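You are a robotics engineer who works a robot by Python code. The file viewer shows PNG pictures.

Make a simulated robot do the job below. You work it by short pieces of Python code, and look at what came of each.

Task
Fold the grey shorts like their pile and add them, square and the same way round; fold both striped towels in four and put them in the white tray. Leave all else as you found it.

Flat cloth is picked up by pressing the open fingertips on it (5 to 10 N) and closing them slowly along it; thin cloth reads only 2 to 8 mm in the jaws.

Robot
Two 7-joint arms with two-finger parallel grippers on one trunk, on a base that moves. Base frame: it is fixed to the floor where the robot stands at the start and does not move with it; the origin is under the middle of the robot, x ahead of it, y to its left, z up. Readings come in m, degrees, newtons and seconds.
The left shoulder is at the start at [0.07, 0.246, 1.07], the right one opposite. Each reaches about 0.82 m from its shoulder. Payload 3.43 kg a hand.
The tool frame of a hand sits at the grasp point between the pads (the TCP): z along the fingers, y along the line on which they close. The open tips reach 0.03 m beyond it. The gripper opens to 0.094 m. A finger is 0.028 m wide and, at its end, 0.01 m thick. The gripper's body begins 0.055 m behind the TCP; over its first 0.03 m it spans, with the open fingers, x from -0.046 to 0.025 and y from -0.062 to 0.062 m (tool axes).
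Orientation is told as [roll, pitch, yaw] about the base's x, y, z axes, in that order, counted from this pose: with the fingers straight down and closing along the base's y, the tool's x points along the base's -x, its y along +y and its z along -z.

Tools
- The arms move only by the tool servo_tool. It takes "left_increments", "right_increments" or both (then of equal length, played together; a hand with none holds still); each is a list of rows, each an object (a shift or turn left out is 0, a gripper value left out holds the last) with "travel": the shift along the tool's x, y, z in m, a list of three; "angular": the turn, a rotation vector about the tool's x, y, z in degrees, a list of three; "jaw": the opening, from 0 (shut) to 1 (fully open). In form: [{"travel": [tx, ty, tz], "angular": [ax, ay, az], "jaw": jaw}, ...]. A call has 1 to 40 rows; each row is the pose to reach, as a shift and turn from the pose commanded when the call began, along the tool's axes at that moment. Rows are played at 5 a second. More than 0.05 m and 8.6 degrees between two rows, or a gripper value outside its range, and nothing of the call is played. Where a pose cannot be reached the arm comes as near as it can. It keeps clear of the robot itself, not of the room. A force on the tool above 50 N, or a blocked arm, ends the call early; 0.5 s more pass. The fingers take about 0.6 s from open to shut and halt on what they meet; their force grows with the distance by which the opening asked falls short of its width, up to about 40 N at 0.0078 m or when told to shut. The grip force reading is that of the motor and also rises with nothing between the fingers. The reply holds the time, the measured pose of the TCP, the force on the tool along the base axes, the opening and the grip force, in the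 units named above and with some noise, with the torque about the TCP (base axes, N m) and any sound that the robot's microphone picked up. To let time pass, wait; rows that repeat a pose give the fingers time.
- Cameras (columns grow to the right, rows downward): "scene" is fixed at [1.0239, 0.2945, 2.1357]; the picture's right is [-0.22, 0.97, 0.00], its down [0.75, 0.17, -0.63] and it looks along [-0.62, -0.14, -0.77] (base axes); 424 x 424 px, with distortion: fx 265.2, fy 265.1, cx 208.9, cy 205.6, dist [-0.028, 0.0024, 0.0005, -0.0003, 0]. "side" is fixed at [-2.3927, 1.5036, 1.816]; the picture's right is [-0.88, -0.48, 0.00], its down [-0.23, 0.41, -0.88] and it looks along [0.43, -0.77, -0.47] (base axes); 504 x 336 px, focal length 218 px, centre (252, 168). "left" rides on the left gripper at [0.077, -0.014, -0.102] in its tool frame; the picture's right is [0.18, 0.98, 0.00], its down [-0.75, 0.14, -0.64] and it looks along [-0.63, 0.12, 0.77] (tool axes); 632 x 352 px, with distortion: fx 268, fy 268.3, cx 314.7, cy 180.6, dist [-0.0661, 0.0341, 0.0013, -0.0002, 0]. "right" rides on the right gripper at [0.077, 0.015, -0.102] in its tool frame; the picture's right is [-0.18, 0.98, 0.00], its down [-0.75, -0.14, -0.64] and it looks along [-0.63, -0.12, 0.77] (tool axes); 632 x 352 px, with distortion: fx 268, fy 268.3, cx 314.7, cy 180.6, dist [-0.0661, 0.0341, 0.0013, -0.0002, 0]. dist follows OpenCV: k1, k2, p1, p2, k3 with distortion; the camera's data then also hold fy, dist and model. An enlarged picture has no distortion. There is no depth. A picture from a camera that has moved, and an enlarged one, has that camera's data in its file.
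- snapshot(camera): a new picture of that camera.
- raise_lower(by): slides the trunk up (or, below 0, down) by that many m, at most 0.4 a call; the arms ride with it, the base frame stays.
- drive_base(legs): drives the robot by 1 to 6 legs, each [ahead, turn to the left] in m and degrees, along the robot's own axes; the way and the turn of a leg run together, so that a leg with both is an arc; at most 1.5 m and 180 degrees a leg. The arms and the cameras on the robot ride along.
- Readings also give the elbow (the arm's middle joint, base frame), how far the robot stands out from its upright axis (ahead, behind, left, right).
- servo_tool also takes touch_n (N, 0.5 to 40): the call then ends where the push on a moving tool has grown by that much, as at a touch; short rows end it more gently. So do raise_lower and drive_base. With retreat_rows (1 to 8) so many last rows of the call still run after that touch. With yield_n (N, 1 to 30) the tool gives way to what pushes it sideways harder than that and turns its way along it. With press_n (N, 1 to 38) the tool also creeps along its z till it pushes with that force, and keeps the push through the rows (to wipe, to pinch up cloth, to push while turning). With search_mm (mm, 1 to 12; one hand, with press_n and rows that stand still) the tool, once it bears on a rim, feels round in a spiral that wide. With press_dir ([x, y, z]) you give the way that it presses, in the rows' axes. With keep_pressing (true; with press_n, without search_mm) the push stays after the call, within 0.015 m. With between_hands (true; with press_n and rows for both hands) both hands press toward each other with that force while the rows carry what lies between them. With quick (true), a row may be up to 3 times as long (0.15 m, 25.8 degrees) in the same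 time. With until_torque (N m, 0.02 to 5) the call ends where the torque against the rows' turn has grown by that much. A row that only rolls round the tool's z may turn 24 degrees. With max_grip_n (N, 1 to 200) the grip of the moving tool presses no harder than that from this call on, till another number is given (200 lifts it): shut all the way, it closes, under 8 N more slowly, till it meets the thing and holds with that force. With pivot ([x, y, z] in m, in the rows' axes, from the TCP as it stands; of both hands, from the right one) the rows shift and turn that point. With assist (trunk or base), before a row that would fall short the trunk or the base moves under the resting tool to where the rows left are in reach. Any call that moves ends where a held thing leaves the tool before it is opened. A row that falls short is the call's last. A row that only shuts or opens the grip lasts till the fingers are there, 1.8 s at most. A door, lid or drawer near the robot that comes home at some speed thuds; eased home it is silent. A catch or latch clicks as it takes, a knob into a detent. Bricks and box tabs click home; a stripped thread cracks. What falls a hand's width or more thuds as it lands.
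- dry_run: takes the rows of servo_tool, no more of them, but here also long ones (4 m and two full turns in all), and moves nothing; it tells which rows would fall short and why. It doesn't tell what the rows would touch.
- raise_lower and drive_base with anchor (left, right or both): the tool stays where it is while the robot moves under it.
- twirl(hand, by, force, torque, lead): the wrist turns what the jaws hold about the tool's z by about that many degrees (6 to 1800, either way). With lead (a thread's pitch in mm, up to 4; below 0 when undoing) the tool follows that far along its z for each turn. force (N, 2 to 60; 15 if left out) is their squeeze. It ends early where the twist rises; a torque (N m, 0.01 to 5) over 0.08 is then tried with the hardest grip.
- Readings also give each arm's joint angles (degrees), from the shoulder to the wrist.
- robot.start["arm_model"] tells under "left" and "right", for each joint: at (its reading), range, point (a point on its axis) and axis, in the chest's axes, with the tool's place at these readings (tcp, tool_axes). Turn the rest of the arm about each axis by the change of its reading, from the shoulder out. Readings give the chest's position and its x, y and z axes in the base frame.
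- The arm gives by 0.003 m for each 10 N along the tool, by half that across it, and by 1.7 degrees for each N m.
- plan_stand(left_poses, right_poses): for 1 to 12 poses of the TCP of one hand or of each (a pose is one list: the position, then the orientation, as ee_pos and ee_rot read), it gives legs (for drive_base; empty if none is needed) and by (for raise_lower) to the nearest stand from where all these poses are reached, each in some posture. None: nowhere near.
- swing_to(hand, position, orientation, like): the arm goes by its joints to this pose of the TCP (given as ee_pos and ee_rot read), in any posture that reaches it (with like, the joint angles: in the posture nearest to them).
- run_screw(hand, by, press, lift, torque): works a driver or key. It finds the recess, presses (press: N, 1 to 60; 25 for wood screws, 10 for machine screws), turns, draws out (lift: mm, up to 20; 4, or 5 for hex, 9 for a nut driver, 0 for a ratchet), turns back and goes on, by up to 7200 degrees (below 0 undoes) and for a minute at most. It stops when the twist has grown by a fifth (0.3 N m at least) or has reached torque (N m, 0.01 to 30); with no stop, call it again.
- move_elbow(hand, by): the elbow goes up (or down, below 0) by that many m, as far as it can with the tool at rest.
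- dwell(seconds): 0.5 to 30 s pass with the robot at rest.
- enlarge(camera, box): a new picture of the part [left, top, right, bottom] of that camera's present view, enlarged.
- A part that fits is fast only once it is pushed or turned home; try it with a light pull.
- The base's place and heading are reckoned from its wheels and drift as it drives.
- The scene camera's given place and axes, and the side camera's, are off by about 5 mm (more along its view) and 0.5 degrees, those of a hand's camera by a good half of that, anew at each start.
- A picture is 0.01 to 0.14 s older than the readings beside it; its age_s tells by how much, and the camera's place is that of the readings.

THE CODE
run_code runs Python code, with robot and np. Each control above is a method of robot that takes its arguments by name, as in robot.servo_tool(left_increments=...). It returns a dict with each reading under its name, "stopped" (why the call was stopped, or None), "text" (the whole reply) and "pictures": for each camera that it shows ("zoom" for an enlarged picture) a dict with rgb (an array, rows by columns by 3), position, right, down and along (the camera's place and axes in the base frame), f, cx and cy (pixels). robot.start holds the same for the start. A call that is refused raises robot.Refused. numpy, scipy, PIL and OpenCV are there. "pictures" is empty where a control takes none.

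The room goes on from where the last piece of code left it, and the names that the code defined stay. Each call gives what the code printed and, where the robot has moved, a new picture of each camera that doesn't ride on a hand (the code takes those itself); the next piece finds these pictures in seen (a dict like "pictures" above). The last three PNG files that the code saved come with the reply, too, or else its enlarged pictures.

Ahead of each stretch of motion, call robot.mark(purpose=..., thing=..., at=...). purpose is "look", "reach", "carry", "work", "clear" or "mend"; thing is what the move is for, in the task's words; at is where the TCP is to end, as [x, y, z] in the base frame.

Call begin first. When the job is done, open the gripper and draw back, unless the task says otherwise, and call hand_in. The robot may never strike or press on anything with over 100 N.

Request:
begin()

```text
The code runs in /workdir/runs/start0.
t: 0.0
left_ee_pos: [0.4681, 0.3384, 1.0405]
left_ee_rot: [0.0, -0.2, 0.0]
left_wrist_force: [0.0, 0.0, 0.0]
left_ft_torque: [0.0, 0.0, 0.0]
left_finger_gap: 0.0939
left_grip_force: 0.0
left_joint angles: [165.4, -5.4, -18.6, 102.5, 32.4, -77.1, 0.4]
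left_elbow: [0.17, 0.229, 1.343]
right_ee_pos: [0.3506, -0.0737, 0.9295]
right_ee_rot: [0.0, 0.1, 0.1]
right_wrist_force: [0.0, 0.0, 0.0]
right_ft_torque: [0.0, 0.0, 0.0]
right_finger_gap: 0.0939
right_grip_force: 0.0
right_joint angles: [127.6, 34.4, 65.2, 127.2, 89.8, 84.7, -122.6]
right_elbow: [0.279, -0.388, 1.215]
trunk travel left (down, up): [-0.65, 0.19]
robot x, y, heading: [-0.0035, -0.0014, 0.1]
stands out: [0.51, 0.27, 0.4, 0.46]
chest position: [0.0001, 0.0, 1.0699]
chest axes: [[1.0, 0.0, -0.0001], [0.0, 1.0, 0.0], [0.0001, 0.0, 1.0]]
at 0 s; pictures: scene, side
```

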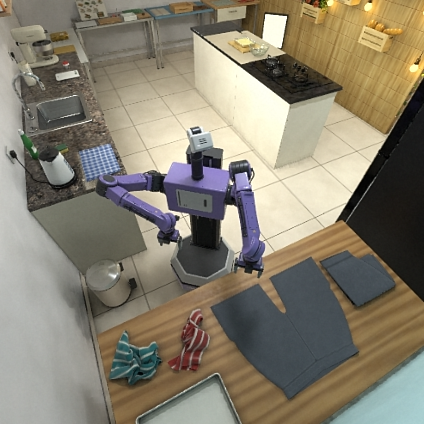

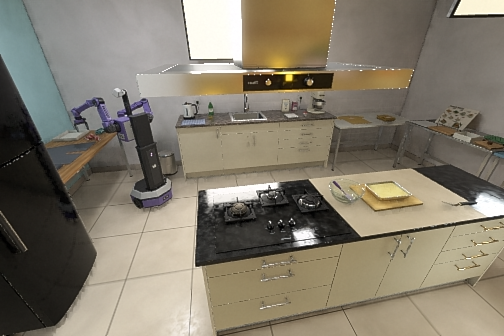

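```python
import cv2, json
from PIL import Image
print(robot.start.keys())
print(robot.start['text'])
def save(p,name):
    Image.fromarray(p['rgb'] if isinstance(p,dict) else p).save(name)
r=robot.enlarge(camera='scene',box=[200,230,410,424]); z1=r['pictures']['zoom']; print({k:v for k,v in z1.items() if k!='rgb'}, z1['rgb'].shape); save(z1,'a.png')
r=robot.enlarge(camera='scene',box=[90,280,250,424]); z2=r['pictures']['zoom']; save(z2,'b.png')
r=robot.enlarge(camera='scene',box=[310,235,410,325]); z3=r['pictures']['zoom']; save(z3,'c.png')
print(robot.start['arm_model'])
```

```text
dict_keys(['stopped', 'text', 't', 'left_ee_pos', 'left_ee_rot', 'left_wrist_force', 'left_ft_torque', 'left_finger_gap', 'left_grip_force', 'left_joint angles', 'left_elbow', 'right_ee_pos', 'right_ee_rot', 'right_wrist_force', 'right_ft_torque', 'right_finger_gap', 'right_grip_force', 'right_joint angles', 'right_elbow', 'trunk travel left (down, up)', 'robot x, y, heading', 'stands out', 'chest position', 'chest axes', 'pictures', 'arm_model'])
t: 0.0
left_ee_pos: [0.4681, 0.3384, 1.0405]
left_ee_rot: [0.0, -0.2, 0.0]
left_wrist_force: [0.0, 0.0, 0.0]
left_ft_torque: [0.0, 0.0, 0.0]
left_finger_gap: 0.0939
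left_grip_force: 0.0
left_joint angles: [165.4, -5.4, -18.6, 102.5, 32.4, -77.1, 0.4]
left_elbow: [0.17, 0.229, 1.343]
right_ee_pos: [0.3506, -0.0737, 0.9295]
right_ee_rot: [0.0, 0.1, 0.1]
right_wrist_force: [0.0, 0.0, 0.0]
right_ft_torque: [0.0, 0.0, 0.0]
right_finger_gap: 0.0939
right_grip_force: 0.0
right_joint angles: [127.6, 34.4, 65.2, 127.2, 89.8, 84.7, -122.6]
right_elbow: [0.279, -0.388, 1.215]
trunk travel left (down, up): [-0.65, 0.19]
robot x, y, heading: [-0.0035, -0.0014, 0.1]
stands out: [0.51, 0.27, 0.4, 0.46]
chest position: [0.0001, 0.0, 1.0699]
chest axes: [[1.0, 0.0, -0.0001], [0.0, 1.0, 0.0], [0.0001, 0.0, 1.0]]
{'position': array([1.0239, 0.2945, 2.1357]), 'right': array([-0.2248,  0.9744,  0.    ]), 'down': array([ 0.753 ,  0.1737, -0.6347]), 'along': array([-0.6184, -0.1427, -0.7728]), 'f': 518.1, 'cx': 17.4, 'cy': -20.8, 'age_s': 0.019} (424, 424, 3)
{'left': {'at': [165.35, -5.36, -18.6, 102.49, 32.36, -77.1, 0.39], 'range': [[-66.0, 170.0], [-23.0, 147.0], [-147.0, 147.0], [2.0, 144.0], [-164.0, 164.0], [-164.0, 164.0], [-172.0, 172.0]], 'point': [[0.0699, 0.177, 0.0001], [0.0699, 0.2462, 0.0001], [0.0917, 0.2381, 0.0838], [0.1702, 0.2286, 0.2727], [0.2742, 0.2633, 0.255], [0.4671, 0.3384, 0.1608], [0.4673, 0.3384, 0.1058]], 'axis': [[0.0, -1.0, 0.0], [-0.9675, 0.0, 0.2528], [-0.2517, 0.0934, -0.9633], [-0.2862, 0.9436, 0.1662], [-0.8482, -0.3302, 0.4142], [-0.0083, -0.8658, 0.5004], [-0.0041, 0.0003, 1.0]], 'slides': [False, False, False, False, False, False, False], 'tcp': [0.4678, 0.3384, -0.0292], 'tool_axes': [[-1.0, 0.0004, -0.0041], [0.0004, 1.0, -0.0003], [0.0041, -0.0003, -1.0]]}, 'right': {'at': [127.55, 34.41, 65.21, 127.18, 89.77, 84.69, -122.61], 'range': [[-66.0, 170.0], [-23.0, 147.0], [-147.0, 147.0], [2.0, 144.0], [-164.0, 164.0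], [-164.0, 164.0], [-172.0, 172.0]], 'point': [[0.0699, -0.1771, 0.0001], [0.0699, -0.2463, 0.0001], [0.1267, -0.2954, 0.0438], [0.2789, -0.3877, 0.1451], [0.3204, -0.2872, 0.1224], [0.3505, -0.0738, 0.0498], [0.3505, -0.0738, -0.0052]], 'axis': [[0.0, -1.0, 0.0], [0.6096, 0.0, -0.7927], [0.654, -0.5651, 0.5029], [-0.3656, 0.3459, 0.8641], [0.1324, 0.9383, -0.3196], [-0.7302, 0.466, -0.4996], [-0.0006, 0.0002, -1.0]], 'slides': [False, False, False, False, False, False, False], 'tcp': [0.3504, -0.0738, -0.1402], 'tool_axes': [[-1.0, -0.0011, 0.0006], [-0.0011, 1.0, 0.0002], [-0.0006, 0.0002, -1.0]]}}
at 0 s; pictures: a.png, b.png, c.png
```

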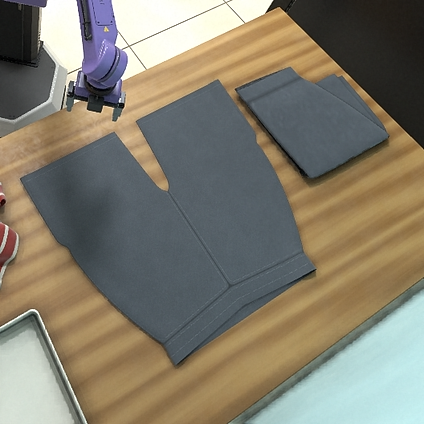

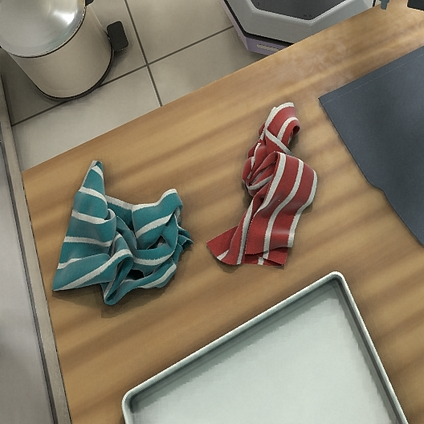

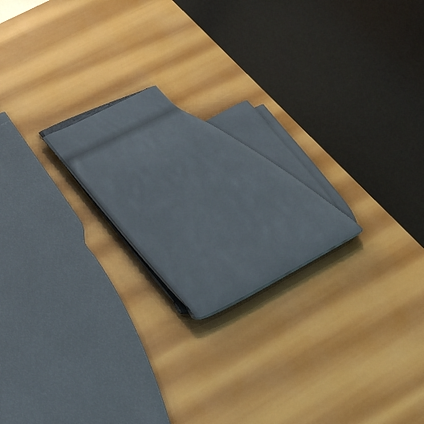

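```python
L=robot.snapshot(camera='left')['pictures']['left']; R=robot.snapshot(camera='right')['pictures']['right']
save(L,'a.png'); save(R,'b.png')
print({k:v for k,v in L.items() if k!='rgb'})
print({k:v for k,v in robot.start['pictures']['scene'].items() if k!='rgb'})
r=robot.enlarge(camera='side',box=[40,80,170,210]); z=r['pictures']['zoom']; save(z,'c.png')
```

```text
{'position': array([0.3899, 0.324 , 1.1418]), 'right': array([-1.833e-01,  9.831e-01, -8.000e-04]), 'down': array([0.7511, 0.1405, 0.6451]), 'along': array([ 0.6343,  0.1176, -0.7641]), 'f': 268.0, 'cx': 314.7, 'cy': 180.6, 'fy': 268.3, 'dist': array([-0.0661,  0.0341,  0.0013, -0.0002,  0.    ]), 'model': 'radial', 'age_s': 0.045}
{'position': array([1.0239, 0.2945, 2.1357]), 'right': array([-0.2248,  0.9744,  0.    ]), 'down': array([ 0.753 ,  0.1737, -0.6347]), 'along': array([-0.6184, -0.1427, -0.7728]), 'f': 265.2, 'cx': 208.9, 'cy': 205.6, 'fy': 265.1, 'dist': array([-0.028 ,  0.0024,  0.0005, -0.0003,  0.    ]), 'model': 'radial', 'age_s': 0.019}
at 0 s; pictures: a.png, b.png, c.png
```

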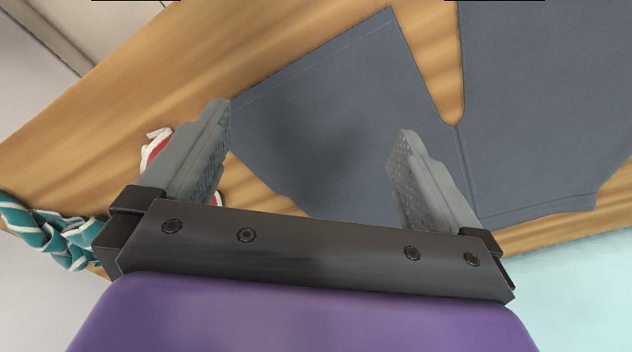

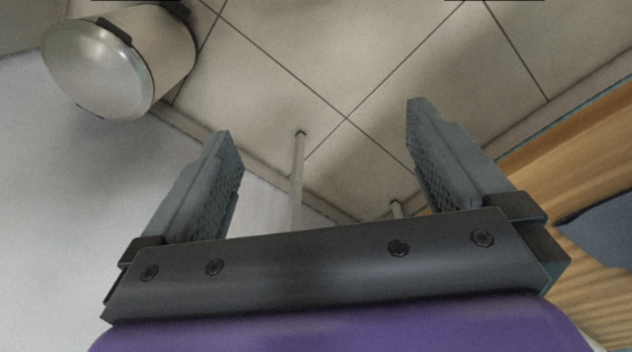

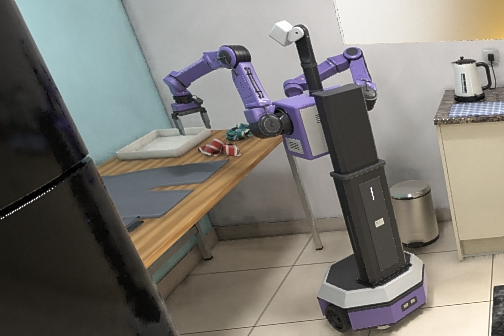

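```python
def Kd(p):
    K=np.array([[p['f'],0,p['cx']],[0,p.get('fy',p['f']),p['cy']],[0,0,1.]]); d=np.array(p.get('dist',np.zeros(5)),float); return K,d
def Rc(p): return np.array([p['right'],p['down'],p['along']],float).T
def ray(p,u,v):
    K,d=Kd(p); xy=cv2.undistortPoints(np.array([[[u,v]]],float),K,d)[0,0]
    w=Rc(p)@np.array([xy[0],xy[1],1]); return np.array(p['position'],float),w/np.linalg.norm(w)
def onz(p,u,v,z):
    o,w=ray(p,u,v); return o+w*(z-o[2])/w[2]
def proj(p,P):
    P=np.atleast_2d(np.array(P,float)); K,d=Kd(p); c=(P-np.array(p['position']))@Rc(p)
    x=c[:,0]/c[:,2]; y=c[:,1]/c[:,2]; r2=x*x+y*y
    k=1+d[0]*r2+d[1]*r2**2+d[4]*r2**3
    xd=x*k+2*d[2]*x*y+d[3]*(r2+2*x*x); yd=y*k+d[2]*(r2+2*y*y)+2*d[3]*x*y
    uv=np.stack([K[0,0]*xd+K[0,2],K[1,1]*yd+K[1,2]],1); uv[c[:,2]<=0.01]=-1e4
    return uv
def tri(*obs):
    A=np.zeros((3,3)); b=np.zeros(3); rs=[]
    for p,u,v in obs:
        o,w=ray(p,u,v); M=np.eye(3)-np.outer(w,w); A+=M; b+=M@o; rs.append((o,M))
    X=np.linalg.solve(A,b); return X,[np.linalg.norm(M@(X-o)) for o,M in rs]
print(tri((z1,114,132),(L,391,6)))
print(tri((z1,20,178),(L,231,99)))
print(tri((z1,166,191),(L,453,125)))
print(tri((z1,315,269),(L,596,209)))
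np.set_printoptions(precision=4,suppress=True)
```

```text
(array([0.41171787, 0.41793855, 0.79208878]), [np.float64(0.002963340552842441), np.float64(0.0029633405528424247)])
(array([0.57629955, 0.21207805, 0.74777529]), [np.float64(0.015096310455492121), np.float64(0.015096310455492114)])
(array([0.53679464, 0.56284843, 0.79031868]), [np.float64(0.0028125342750086706), np.float64(0.0028125342750085513)])
(array([0.63902803, 0.90071176, 0.80653872]), [np.float64(0.000339606118746022), np.float64(0.0003396061187461294)])
at 0 s; pictures: none, as the robot has not moved
```

```python
def ortho(pics,x0,x1,y0,y1,z,res=0.001,M=None,grid=0.1):
    # picture: up = +x , left = +y  ; M maps local (x,y) to base
    xs=np.arange(x1,x0,-res); ys=np.arange(y1,y0,-res)
    X,Y=np.meshgrid(xs,ys,indexing='ij'); P=np.stack([X.ravel(),Y.ravel(),np.full(X.size,z)],1)
    if M is not None: P=M(P)
    out=np.zeros(X.shape+(3,),np.uint8)
    for p in pics:
        uv=proj(p,P).astype(np.float32); h,w=p['rgb'].shape[:2]
        m=((uv[:,0]>=1)&(uv[:,0]<w-2)&(uv[:,1]>=1)&(uv[:,1]<h-2)).reshape(X.shape)
        im=cv2.remap(p['rgb'],uv[:,0].reshape(X.shape),uv[:,1].reshape(X.shape),cv2.INTER_CUBIC)
        out[m]=im[m]
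    if grid:
        o2=out.copy()
        for gx in np.arange(np.ceil(x0/grid)*grid,x1,grid):
            i=int(round((x1-gx)/res)); cv2.line(o2,(0,i),(out.shape[1],i),(255,255,0),1)
        for gy in np.arange(np.ceil(y0/grid)*grid,y1,grid):
            j=int(round((y1-gy)/res)); cv2.line(o2,(j,0),(j,out.shape[0]),(255,255,0),1)
        out=cv2.addWeighted(out,0.75,o2,0.25,0)
        for gx in np.arange(np.ceil(x0/grid)*grid,x1,grid):
            i=int(round((x1-gx)/res)); cv2.putText(out,'%.2f'%gx,(2,i-2),cv2.FONT_HERSHEY_SIMPLEX,0.4,(255,255,255),1)
        for gy in np.arange(np.ceil(y0/grid)*grid,y1,grid):
            j=int(round((y1-gy)/res)); cv2.putText(out,'%.2f'%gy,(j+2,12),cv2.FONT_HERSHEY_SIMPLEX,0.4,(255,255,255),1)
    return out
def zoom(box,cam='scene'): return robot.enlarge(camera=cam,box=[int(b) for b in box])['pictures']['zoom']
def tiles(u0,v0,u1,v1,s=106):
    out=[]
    nu=int(np.ceil((u1-u0)/(s-8))); nv=int(np.ceil((v1-v0)/(s-8)))
    for a in np.linspace(u0,u1-s,max(nu,1)):
        for b in np.linspace(v0,v1-s,max(nv,1)):
            out.append(zoom([a,b,a+s,b+s]))
    return out
T0=tiles(80,212,424,424)
S0=robot.start['pictures']['scene']
save(ortho([S0]+T0,-0.1,1.4,-0.5,1.5,0.79,0.002),'a.png')
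```

```text
at 0 s; pictures: a.png
```

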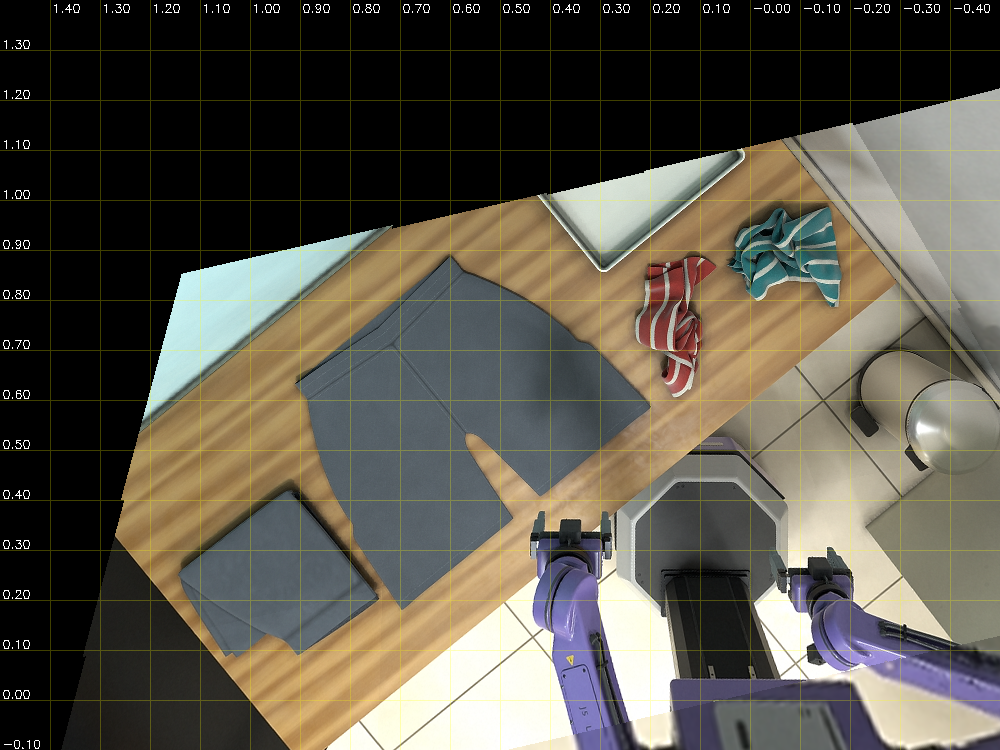

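```python
TH=np.radians(37.8)
def RZ(a): c,s=np.cos(a),np.sin(a); return np.array([[c,-s,0],[s,c,0],[0,0,1.]])
def t2b(P): return np.array(P,float)@RZ(TH).T
def b2t(P): return np.array(P,float)@RZ(TH)
save(ortho([S0]+T0,0.4,1.3,-0.85,0.9,0.79,0.0015,t2b),'a.png')
save(ortho([S0]+T0,0.45,1.15,-0.2,0.85,0.79,0.001,t2b,grid=0.05),'b.png')
zp=zoom([315,243,400,315]); save(cv2.resize(zp['rgb'],None,fx=2,fy=2,interpolation=cv2.INTER_CUBIC),'c.png')
```

```text
at 0 s; pictures: a.png, b.png, c.png
```

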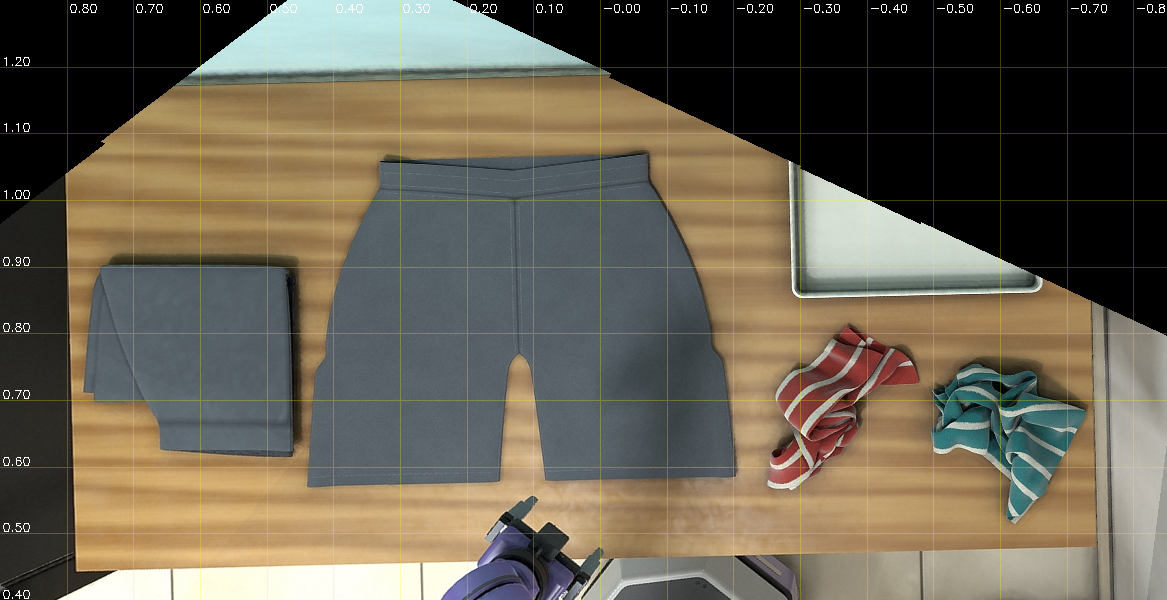

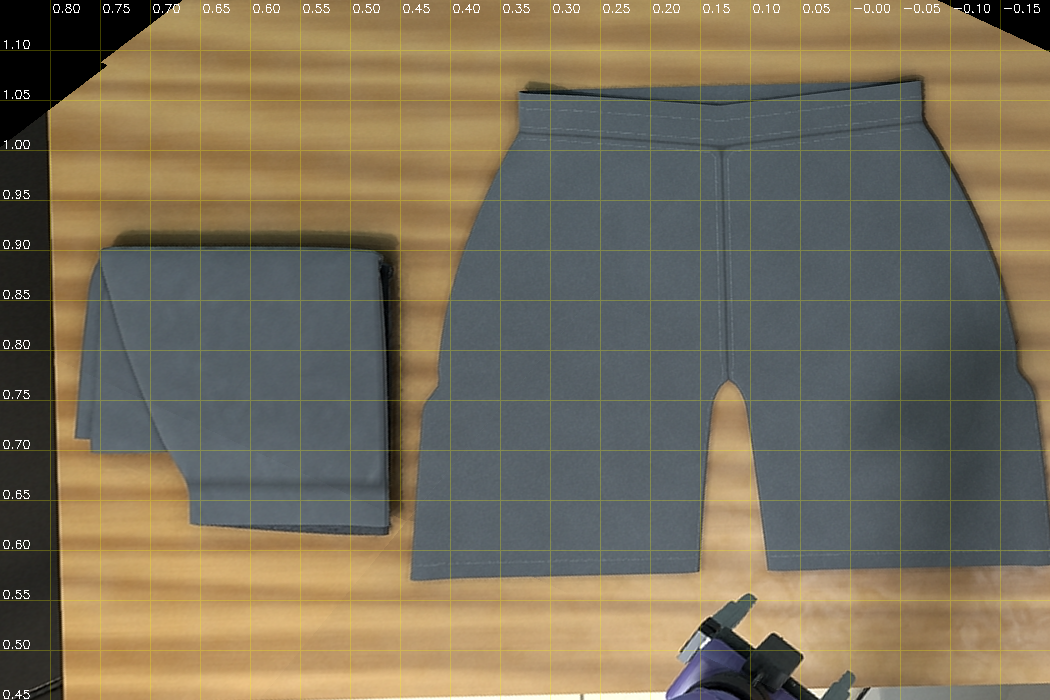

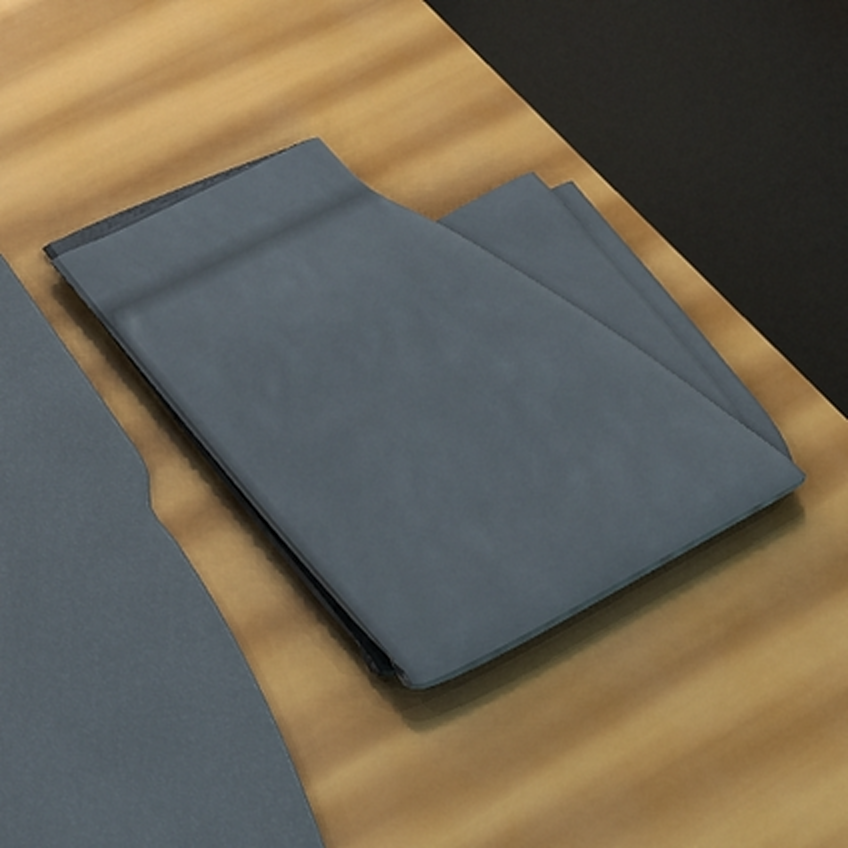

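```python
TH=np.radians(39.1)
za=zoom([150,140,270,300]); zb=zoom([100,80,190,215],'side')
print(za['rgb'].shape,zb['rgb'].shape)
save(cv2.resize(za['rgb'],None,fx=2,fy=2,interpolation=cv2.INTER_CUBIC),'a.png')
save(cv2.resize(zb['rgb'],None,fx=2,fy=2,interpolation=cv2.INTER_CUBIC),'b.png')
zs=[zoom([318,245,388,315]) for i in range(6)]
im=np.mean([z['rgb'] for z in zs],0)
im=np.clip((im/255)**0.7*400-60,0,255).astype(np.uint8)
save(cv2.resize(im,None,fx=2.4,fy=2.4,interpolation=cv2.INTER_CUBIC),'c.png')
```

```text
(424, 424, 3) (336, 504, 3)
at 0 s; pictures: a.png, b.png, c.png
```

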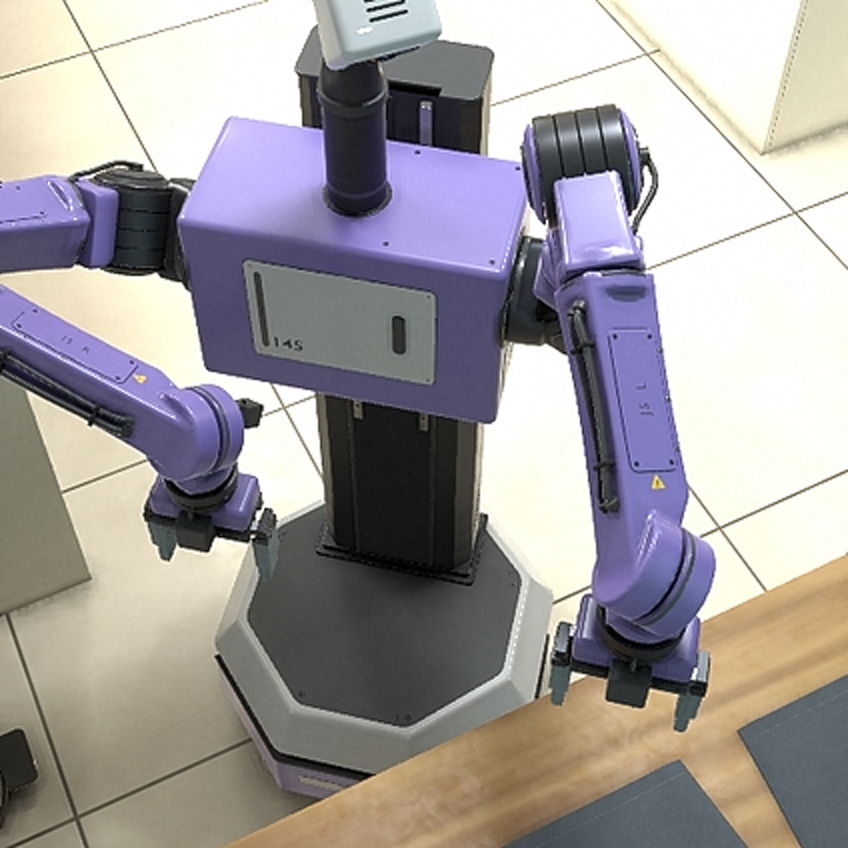

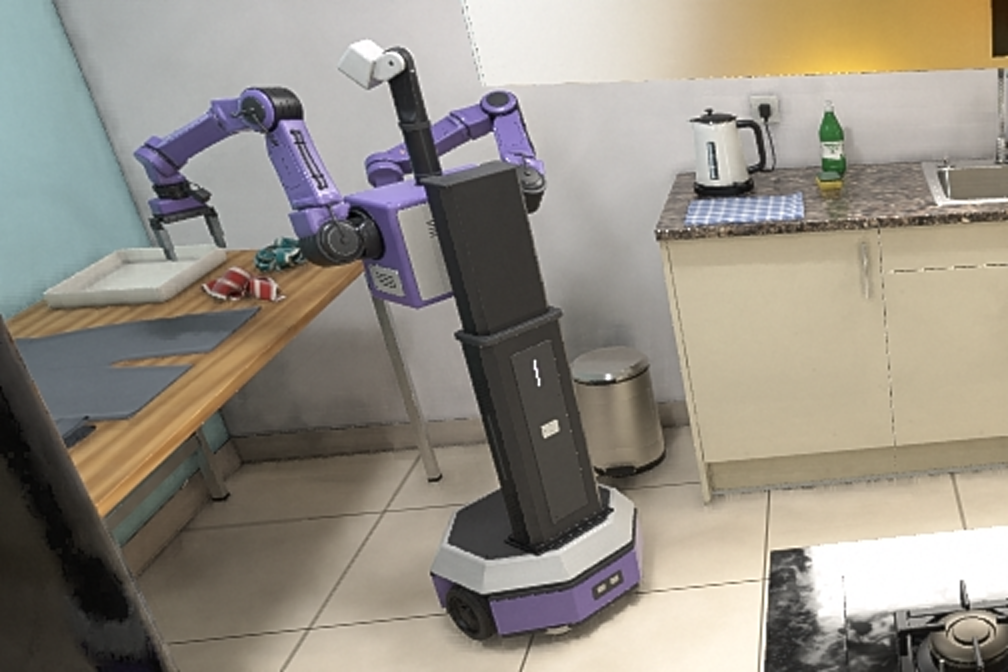

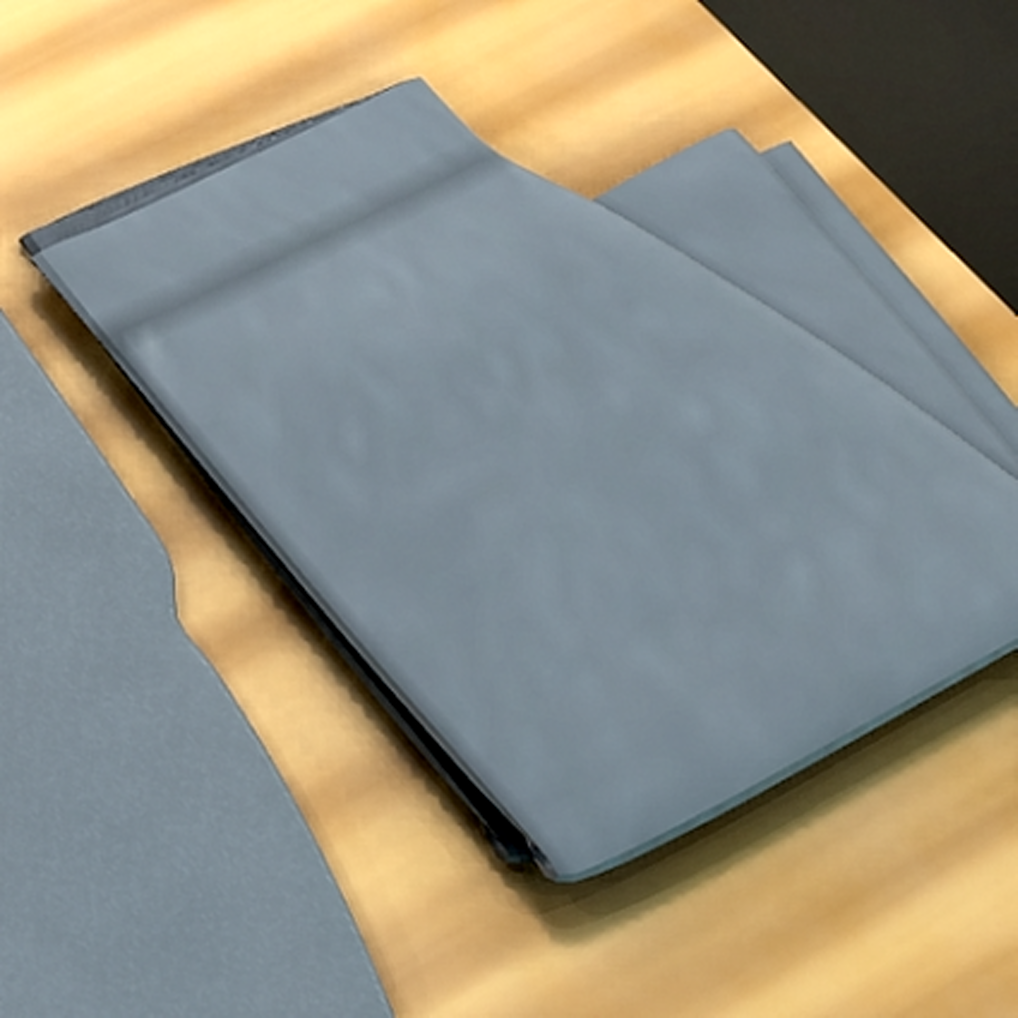

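```python
def onx(p,u,v,x):
    o,w=ray(p,u,v); return o+w*(x-o[0])/w[0]
def ony(p,u,v,y):
    o,w=ray(p,u,v); return o+w*(y-o[1])/w[1]
print('chest bottom front left',tri((za,499/2,422/2),(zb,372/2,296/2)))
print('chest top front left',tri((za,505/2,272/2),(zb,345/2,198/2)))
print('chest top back left',tri((za,528/2,165/2),(zb,392/2,206/2)))
print('col foot front left',tri((za,472/2,584/2),(zb,506/2,541/2)))
print('col top back left',tri((za,492/2,50/2),(zb,440/2,183/2)))
print('table leg foot',onz(zb,434/2,480/2,0), b2t(onz(zb,434/2,480/2,0)))
print('table leg2 foot', b2t(onz(zb,221/2,499/2,0)))
print('bin', b2t(onz(zb,625/2,470/2,0)))
print('tray', [b2t(onz(zb,u/2,v/2,0.83)) for u,v in [(45,293),(160,287),(226,250),(120,250)]])
from scipy.spatial.transform import Rotation as Rot
from scipy.optimize import least_squares
AM=robot.start['arm_model']
def fk(hand,q,links=False):
    m=AM[hand]; R=np.eye(3); t=np.zeros(3); pts=[]
    for i in range(7):
        p=np.array(m['point'][i]); a=np.array(m['axis'][i]); a=a/np.linalg.norm(a)
        pts.append(R@p+t)
        Ri=Rot.from_rotvec(a*np.radians(q[i]-m['at'][i])).as_matrix()
        t=t+R@(p-Ri@p); R=R@Ri
    P=R@np.array(m['tcp'])+t; Rt=R@np.array(m['tool_axes']).T
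    return (P,Rt,np.array(pts)) if links else (P,Rt)
for h in AM:
    pt=np.array(AM[h]['point']); print(h,np.linalg.norm(pt[3]-pt[1]),np.linalg.norm(pt[5]-pt[3]),np.linalg.norm(np.array(AM[h]['tcp'])-pt[5]))
    for e in [2,10,20,30,40]:
        q=list(AM[h]['at']); q[3]=e; P,Rt,pts=fk(h,q,True); print(e,np.linalg.norm(pts[5]-pts[1]))
print(fk('left',[0,0,0,0,0,0,0],True))
```

```text
chest bottom front left (array([0.1238, 0.1678, 0.9173]), [np.float64(0.011636414963075077), np.float64(0.011636414963074996)])
chest top front left (array([0.1174, 0.1633, 1.149 ]), [np.float64(0.010251821304048309), np.float64(0.010251821304048264)])
chest top back left (array([-0.0376,  0.1564,  1.1483]), [np.float64(0.012881717751319011), np.float64(0.012881717751319018)])
col foot front left (array([-0.0494,  0.119 ,  0.2595]), [np.float64(0.015637772989282595), np.float64(0.015637772989282598)])
col top back left (array([-0.145 ,  0.0985,  1.2002]), [np.float64(0.009613497550694778), np.float64(0.009613497550694728)])
table leg foot [ 0.8684 -0.2622  0.    ] [ 0.5086 -0.7512  0.    ]
table leg2 foot [ 1.1483 -0.7433  0.    ]
bin [-0.1069 -0.7079  0.    ]
tray [array([ 1.1464, -0.3963,  0.83  ]), array([ 0.8767, -0.3931,  0.83  ]), array([ 0.8511, -0.7012,  0.83  ]), array([ 1.1515, -0.7556,  0.83  ])]
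left 0.2909993298961357 0.3357488049122439 0.1900012894693086
2 0.6248550940069952
10 0.6267275336378991
20 0.6247965688599224
30 0.6181351178690498
40 0.6067946862264201
right 0.2910325754962836 0.3357705466535145 0.19000002631578766
2 0.6249157916006932
10 0.6267831261846288
20 0.624845389060171
30 0.618176780080182
40 0.6068288596416052
(array([ 0.0699,  0.2463, -0.8138]), array([[-1.    , -0.0001,  0.0001],
       [-0.0001,  1.    ,  0.    ],
       [-0.0001,  0.    , -1.    ]]), array([[ 0.0699,  0.177 ,  0.0001],
       [ 0.0699,  0.2462,  0.0001],
       [ 0.07  ,  0.2462, -0.0868],
       [ 0.0403,  0.2462, -0.2894],
       [ 0.07  ,  0.2462, -0.3964],
       [ 0.07  ,  0.2463, -0.6238],
       [ 0.07  ,  0.2463, -0.6788]]))
at 0 s; pictures: none, as the robot has not moved
```

```python
import time
R0=np.diag([-1.,1,-1])
def rpy2R(r): return Rot.from_euler('xyz',r,degrees=True).as_matrix()@R0
def R2rpy(R): return Rot.from_matrix(R@R0.T).as_euler('xyz',degrees=True)
def RX(d): return Rot.from_euler('x',d,degrees=True).as_matrix()
def RY(d): return Rot.from_euler('y',d,degrees=True).as_matrix()
def RZd(d): return Rot.from_euler('z',d,degrees=True).as_matrix()
def ori(yaw=0,fwd=0,left=0):
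    # table-frame orientation: yaw about z, then fingers leaning toward +U by fwd and toward +V by left
    return RX(left)@RY(-fwd)@RZd(yaw)@R0
ST=dict(robot.start)
def pose(h,st=None):
    st=st or ST; return np.array(st[h+'_ee_pos'],float),rpy2R(st[h+'_ee_rot'])
def row(p0,R_0,p,R,jaw=None):
    d={'travel':[float(x) for x in R_0.T@(p-p0)],'angular':[float(x) for x in np.degrees(Rot.from_matrix(R_0.T@R).as_rotvec())]}
    if jaw is not None: d['jaw']=float(np.clip(jaw,0,1))
    return d
def virt(stand,p,R):
    # table pose -> present base frame as if robot stood at stand=(U,V,heading,dz)
    U,V,h,dz=stand; Rm=RZd(-h); q=Rm@(np.array(p)-np.array([U,V,dz])); 
    x,y,hh=ST['robot x, y, heading']
    return RZd(hh)@q+np.array([x,y,0]),RZd(hh)@Rm@R
def dry(stand,Lp,Rp):
    kw={}
    for h,ps in (('left',Lp),('right',Rp)):
        if ps: kw[h+'_increments']=[row(*pose(h),*virt(stand,p,R)) for p,R in ps]
    return robot.dry_run(**kw)
im=ortho([S0]+T0,0.45,1.15,-0.3,0.85,0.79,0.001,t2b,grid=0.05); save(im,'a.png')
t=time.time()
r=dry((0.33,0.25,-10,0.1),[((1.04,0.13,0.98),ori(0,20)),((1.04,0.31,0.83),ori(0,20))],[((0.63,0.13,1.08),ori()),((0.61,0.42,0.83),ori())])
print(r, time.time()-t)
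```

```text
{'stopped': None, 'text': "left hand would fall short: row 1 (row 1: joint 2 at its end (1 is at the shoulder); short by 0.011 m and 1.0 degrees; another posture of the arm reaches the last pose; with assist the robot looks for a place from which the rows are in reach)\nright hand would fall short: row 2 (row 2: the arm would meet the robot's body; short by 0.015 m and 0.0 degrees; the last pose is in reach with the trunk moved by -0.1 m; with assist the robot looks for a place from which the rows are in reach)", 'left hand would fall short': 'row 1 (row 1: joint 2 at its end (1 is at the shoulder); short by 0.011 m and 1.0 degrees; another posture of the arm reaches the last pose; with assist the robot looks for a place from which the rows are in reach)', 'right hand would fall short': "row 2 (row 2: the arm would meet the robot's body; short by 0.015 m and 0.0 degrees; the last pose is in reach with the trunk moved by -0.1 m; with assist the robot looks for a place from which the rows are in reach)", 'pictures': {}} 0.6324522495269775
at 0 s; pictures: scene, side, a.png
```

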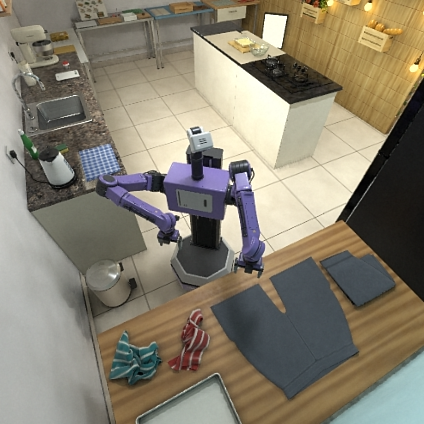

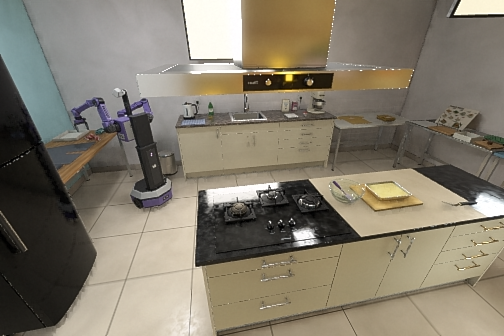

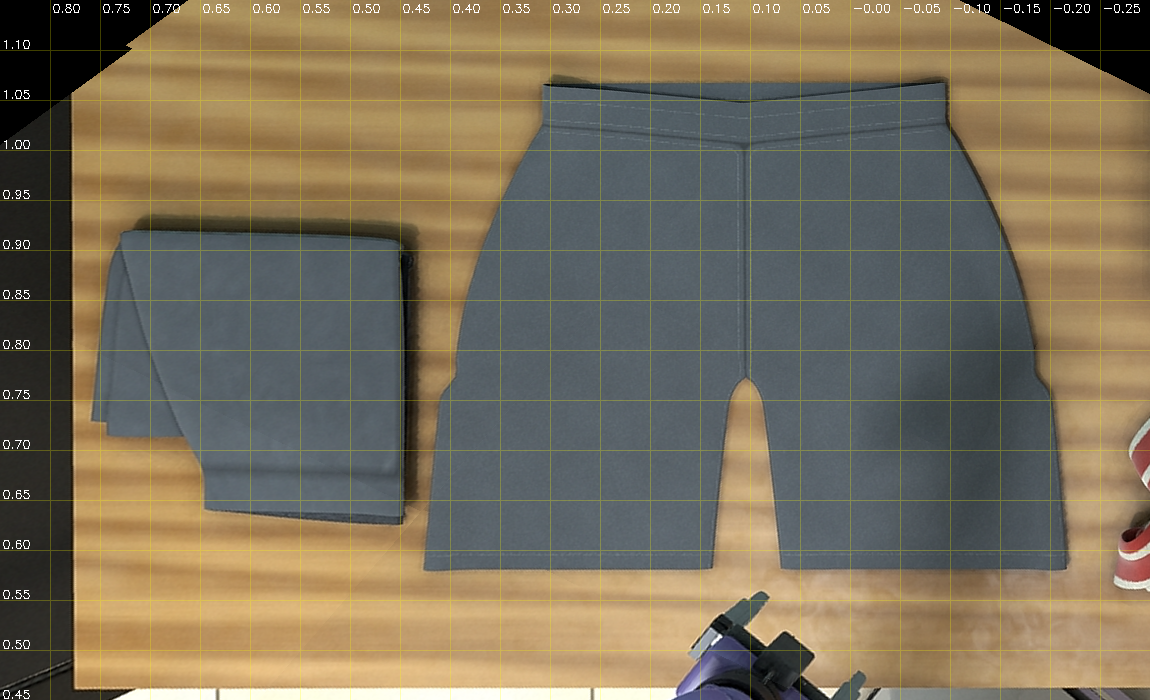

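```python
def rodr(a,t):
    K=np.array([[0,-a[2],a[1]],[a[2],0,-a[0]],[-a[1],a[0],0]]); return np.eye(3)+np.sin(t)*K+(1-np.cos(t))*K@K
Z={}
for h in AM:
    m=AM[h]; R=np.eye(3); t=np.zeros(3); ps=[];ax=[]
    for i in range(7):
        p=np.array(m['point'][i]); a=np.array(m['axis'][i]); a/=np.linalg.norm(a)
        ps.append(R@p+t); ax.append(R@a); Ri=rodr(a,-np.radians(m['at'][i])); t=t+R@(p-Ri@p); R=R@Ri
    Z[h]=(np.array(ps),np.round(np.array(ax),2))
    print(h,Z[h][1].tolist())
# analytic IK over the elbow's swivel
def elbows(h,p,R,n=72):
    s=1 if h=='left' else -1
    S=np.array([0.07,0.2462*s,0]); W=p-0.19*R[:,2]; d=W-S; D=np.linalg.norm(d); a,b=0.291,0.3358
    if D>0.6245 or D<0.24: return None
    u=d/D; x=(a*a-b*b+D*D)/(2*D); r=np.sqrt(max(a*a-x*x,0))
    e1=np.cross(u,[0,0,1.]); e1/=np.linalg.norm(e1); e2=np.cross(e1,u)
    ph=np.linspace(0,2*np.pi,n,endpoint=False); N=np.outer(np.cos(ph),e2)+np.outer(np.sin(ph),e1)
    E=S+x*u+r*N
    # the upper arm's axis lies 5.85 deg inside the shoulder-elbow line
    al=np.arctan2(r,x)-np.radians(5.85); UA=np.cos(al)*u+np.sin(al)*N
    j2=np.degrees(np.arcsin(np.clip(UA[:,1]*s,-1,1))); j1=np.degrees(np.arctan2(UA[:,0],-UA[:,2]))
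    ok=(j2>-21)&(j1>-64)&(j1<168)
    return S,E[ok],W,D
def boxd(P,lo,hi): return np.linalg.norm(np.maximum(np.maximum(lo-P,P-hi),0),axis=-1)
CH=(np.array([-0.15,-0.17,-0.155]),np.array([0.125,0.17,0.085]))
def armpts(S,E,W,p,R):
    t=np.linspace(0,1,7)[None,:,None]
    up=S+(E[:,None]-S)*t; fo=E[:,None]+(W-E[:,None])*t
    hand=np.array([W+R[:,2]*0.06,p-R[:,2]*0.08,p-R[:,2]*0.075+R[:,1]*0.035,p-R[:,2]*0.075-R[:,1]*0.035,p-R[:,2]*0.11+R[:,0]*0.055])
    return np.concatenate([up,fo,np.broadcast_to(hand,(len(E),5,3))],1)
def tochest(stand,p,R):
    U,V,h,dz=stand; Rm=RZd(-h); return Rm@(np.array(p)-np.array([U,V,1.07+dz])),Rm@R
def clear(stand,Lp,Rp):
    A=[];Ds=[]
    for h,(p,R) in (('left',Lp),('right',Rp)):
        p,R=tochest(stand,p,R); e=elbows(h,p,R,24)
        if e is None or len(e[1])==0: return -1
        P=armpts(e[0],e[1],e[2],p,R); c=boxd(P[:,2:],*CH).min(1)-0.048
        c=np.minimum(c,e[1][:,2]+1.07+stand[3]-0.79-0.09)
        A.append((P,c)); Ds.append(e[3])
    dd=np.linalg.norm(A[0][0][:,None,:,None]-A[1][0][None,:,None,:],axis=-1).min((2,3))-0.10
    return min(np.minimum(np.minimum(dd,A[0][1][:,None]),A[1][1][None,:]).max(),(0.6245-max(Ds))*3)
def colU(st):
    return max((RZd(st[2])@np.array([x,y,0]))[0] for x in(-0.03,-0.17) for y in(-0.135,0.135))+st[0]
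VC=0.105
def foldpath(s):
    # s 0..1 ; far and near hand
    def arc(r,s,k):
        a=np.pi*s; c,sn=np.cos(a),np.sin(a); n=(abs(c)**1.3+abs(sn)**1.3)**(-1/1.3)
        return VC-r*c*n,0.825+k*r*sn*n
    v,z=arc(0.185,s,0.9); v2,z2=arc(0.305,s,0.9)
    return np.array([1.04,v,z]),np.array([0.615,v2,z2])
t=time.time()
res={}
for asg in 'LR':
  for U in [0.24,0.28,0.32,0.36,0.40]:
    for V in np.arange(-0.2,0.46,0.05):
      for hd in (range(-65,11,10) if asg=='L' else range(-5,66,10)):
        for dz in [0,0.1]:
            st=(U,round(V,2),hd,dz)
            if colU(st)>0.43: continue
            cs=[]
            for s in [0,0.25,0.5,0.75,1]:
                f,n=foldpath(s); Rf=ori(0,15 if s==0 else 35); Rn=ori(0)
                cs.append(clear(st,(f,Rf),(n,Rn)) if asg=='L' else clear(st,(n,Rn),(f,Rf)))
            res[(asg,)+st]=cs
print(time.time()-t)
for asg in 'LR':
    for nm,sl in (('all',slice(0,5)),('0-2',slice(0,3)),('2-4',slice(2,5)),('0-3',slice(0,4)),('1-4',slice(1,5))):
        k=sorted([k for k in res if k[0]==asg],key=lambda k:-min(res[k][sl]))[:4]
        print(asg,nm,[(tuple(float(x) for x in kk[1:]),round(float(min(res[kk][sl])),3)) for kk in k])
```

```text
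left [[0.0, -1.0, 0.0], [1.0, 0.0, 0.0], [-0.0, -0.0, 1.0], [-0.0, 1.0, 0.0], [-0.0, -0.0, 1.0], [0.0, -0.87, 0.5], [-0.0, -0.0, 1.0]]
right [[0.0, -1.0, 0.0], [-1.0, 0.0, -0.0], [0.0, 0.0, -1.0], [0.0, 1.0, 0.0], [0.0, 0.0, -1.0], [0.0, -0.87, -0.5], [-0.0, 0.0, -1.0]]
5.852288722991943
L all [((0.24, -0.2, -65.0, 0.0), -1.0), ((0.24, -0.2, -65.0, 0.1), -1.0), ((0.24, -0.2, -55.0, 0.0), -1.0), ((0.24, -0.2, -55.0, 0.1), -1.0)]
L 0-2 [((0.36, 0.15, -35.0, 0.0), 0.022), ((0.36, 0.1, -25.0, 0.0), 0.021), ((0.4, 0.15, -25.0, 0.0), 0.019), ((0.36, 0.05, -15.0, 0.0), 0.019)]
L 2-4 [((0.4, 0.4, -25.0, 0.1), 0.018), ((0.36, 0.4, -35.0, 0.1), 0.004), ((0.4, 0.35, -25.0, 0.1), -0.004), ((0.24, -0.2, -65.0, 0.0), -1.0)]
L 0-3 [((0.24, -0.2, -65.0, 0.0), -1.0), ((0.24, -0.2, -65.0, 0.1), -1.0), ((0.24, -0.2, -55.0, 0.0), -1.0), ((0.24, -0.2, -55.0, 0.1), -1.0)]
L 1-4 [((0.24, -0.2, -65.0, 0.0), -1.0), ((0.24, -0.2, -65.0, 0.1), -1.0), ((0.24, -0.2, -55.0, 0.0), -1.0), ((0.24, -0.2, -55.0, 0.1), -1.0)]
R all [((0.24, -0.2, -5.0, 0.0), -1.0), ((0.24, -0.2, -5.0, 0.1), -1.0), ((0.24, -0.2, 5.0, 0.0), -1.0), ((0.24, -0.2, 5.0, 0.1), -1.0)]
R 0-2 [((0.36, -0.2, 35.0, 0.1), 0.009), ((0.36, -0.15, 25.0, 0.1), 0.007), ((0.4, -0.15, 25.0, 0.1), 0.001), ((0.4, -0.1, 15.0, 0.1), -0.012)]
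R 2-4 [((0.36, -0.0, 35.0, 0.0), 0.039), ((0.36, 0.05, 25.0, 0.0), 0.033), ((0.32, -0.05, 45.0, 0.0), 0.028), ((0.36, -0.0, 35.0, 0.1), 0.028)]
R 0-3 [((0.24, -0.2, -5.0, 0.0), -1.0), ((0.24, -0.2, -5.0, 0.1), -1.0), ((0.24, -0.2, 5.0, 0.0), -1.0), ((0.24, -0.2, 5.0, 0.1), -1.0)]
R 1-4 [((0.24, -0.2, -5.0, 0.0), -1.0), ((0.24, -0.2, -5.0, 0.1), -1.0), ((0.24, -0.2, 5.0, 0.0), -1.0), ((0.24, -0.2, 5.0, 0.1), -1.0)]
at 0 s; pictures: none, as the robot has not moved
```

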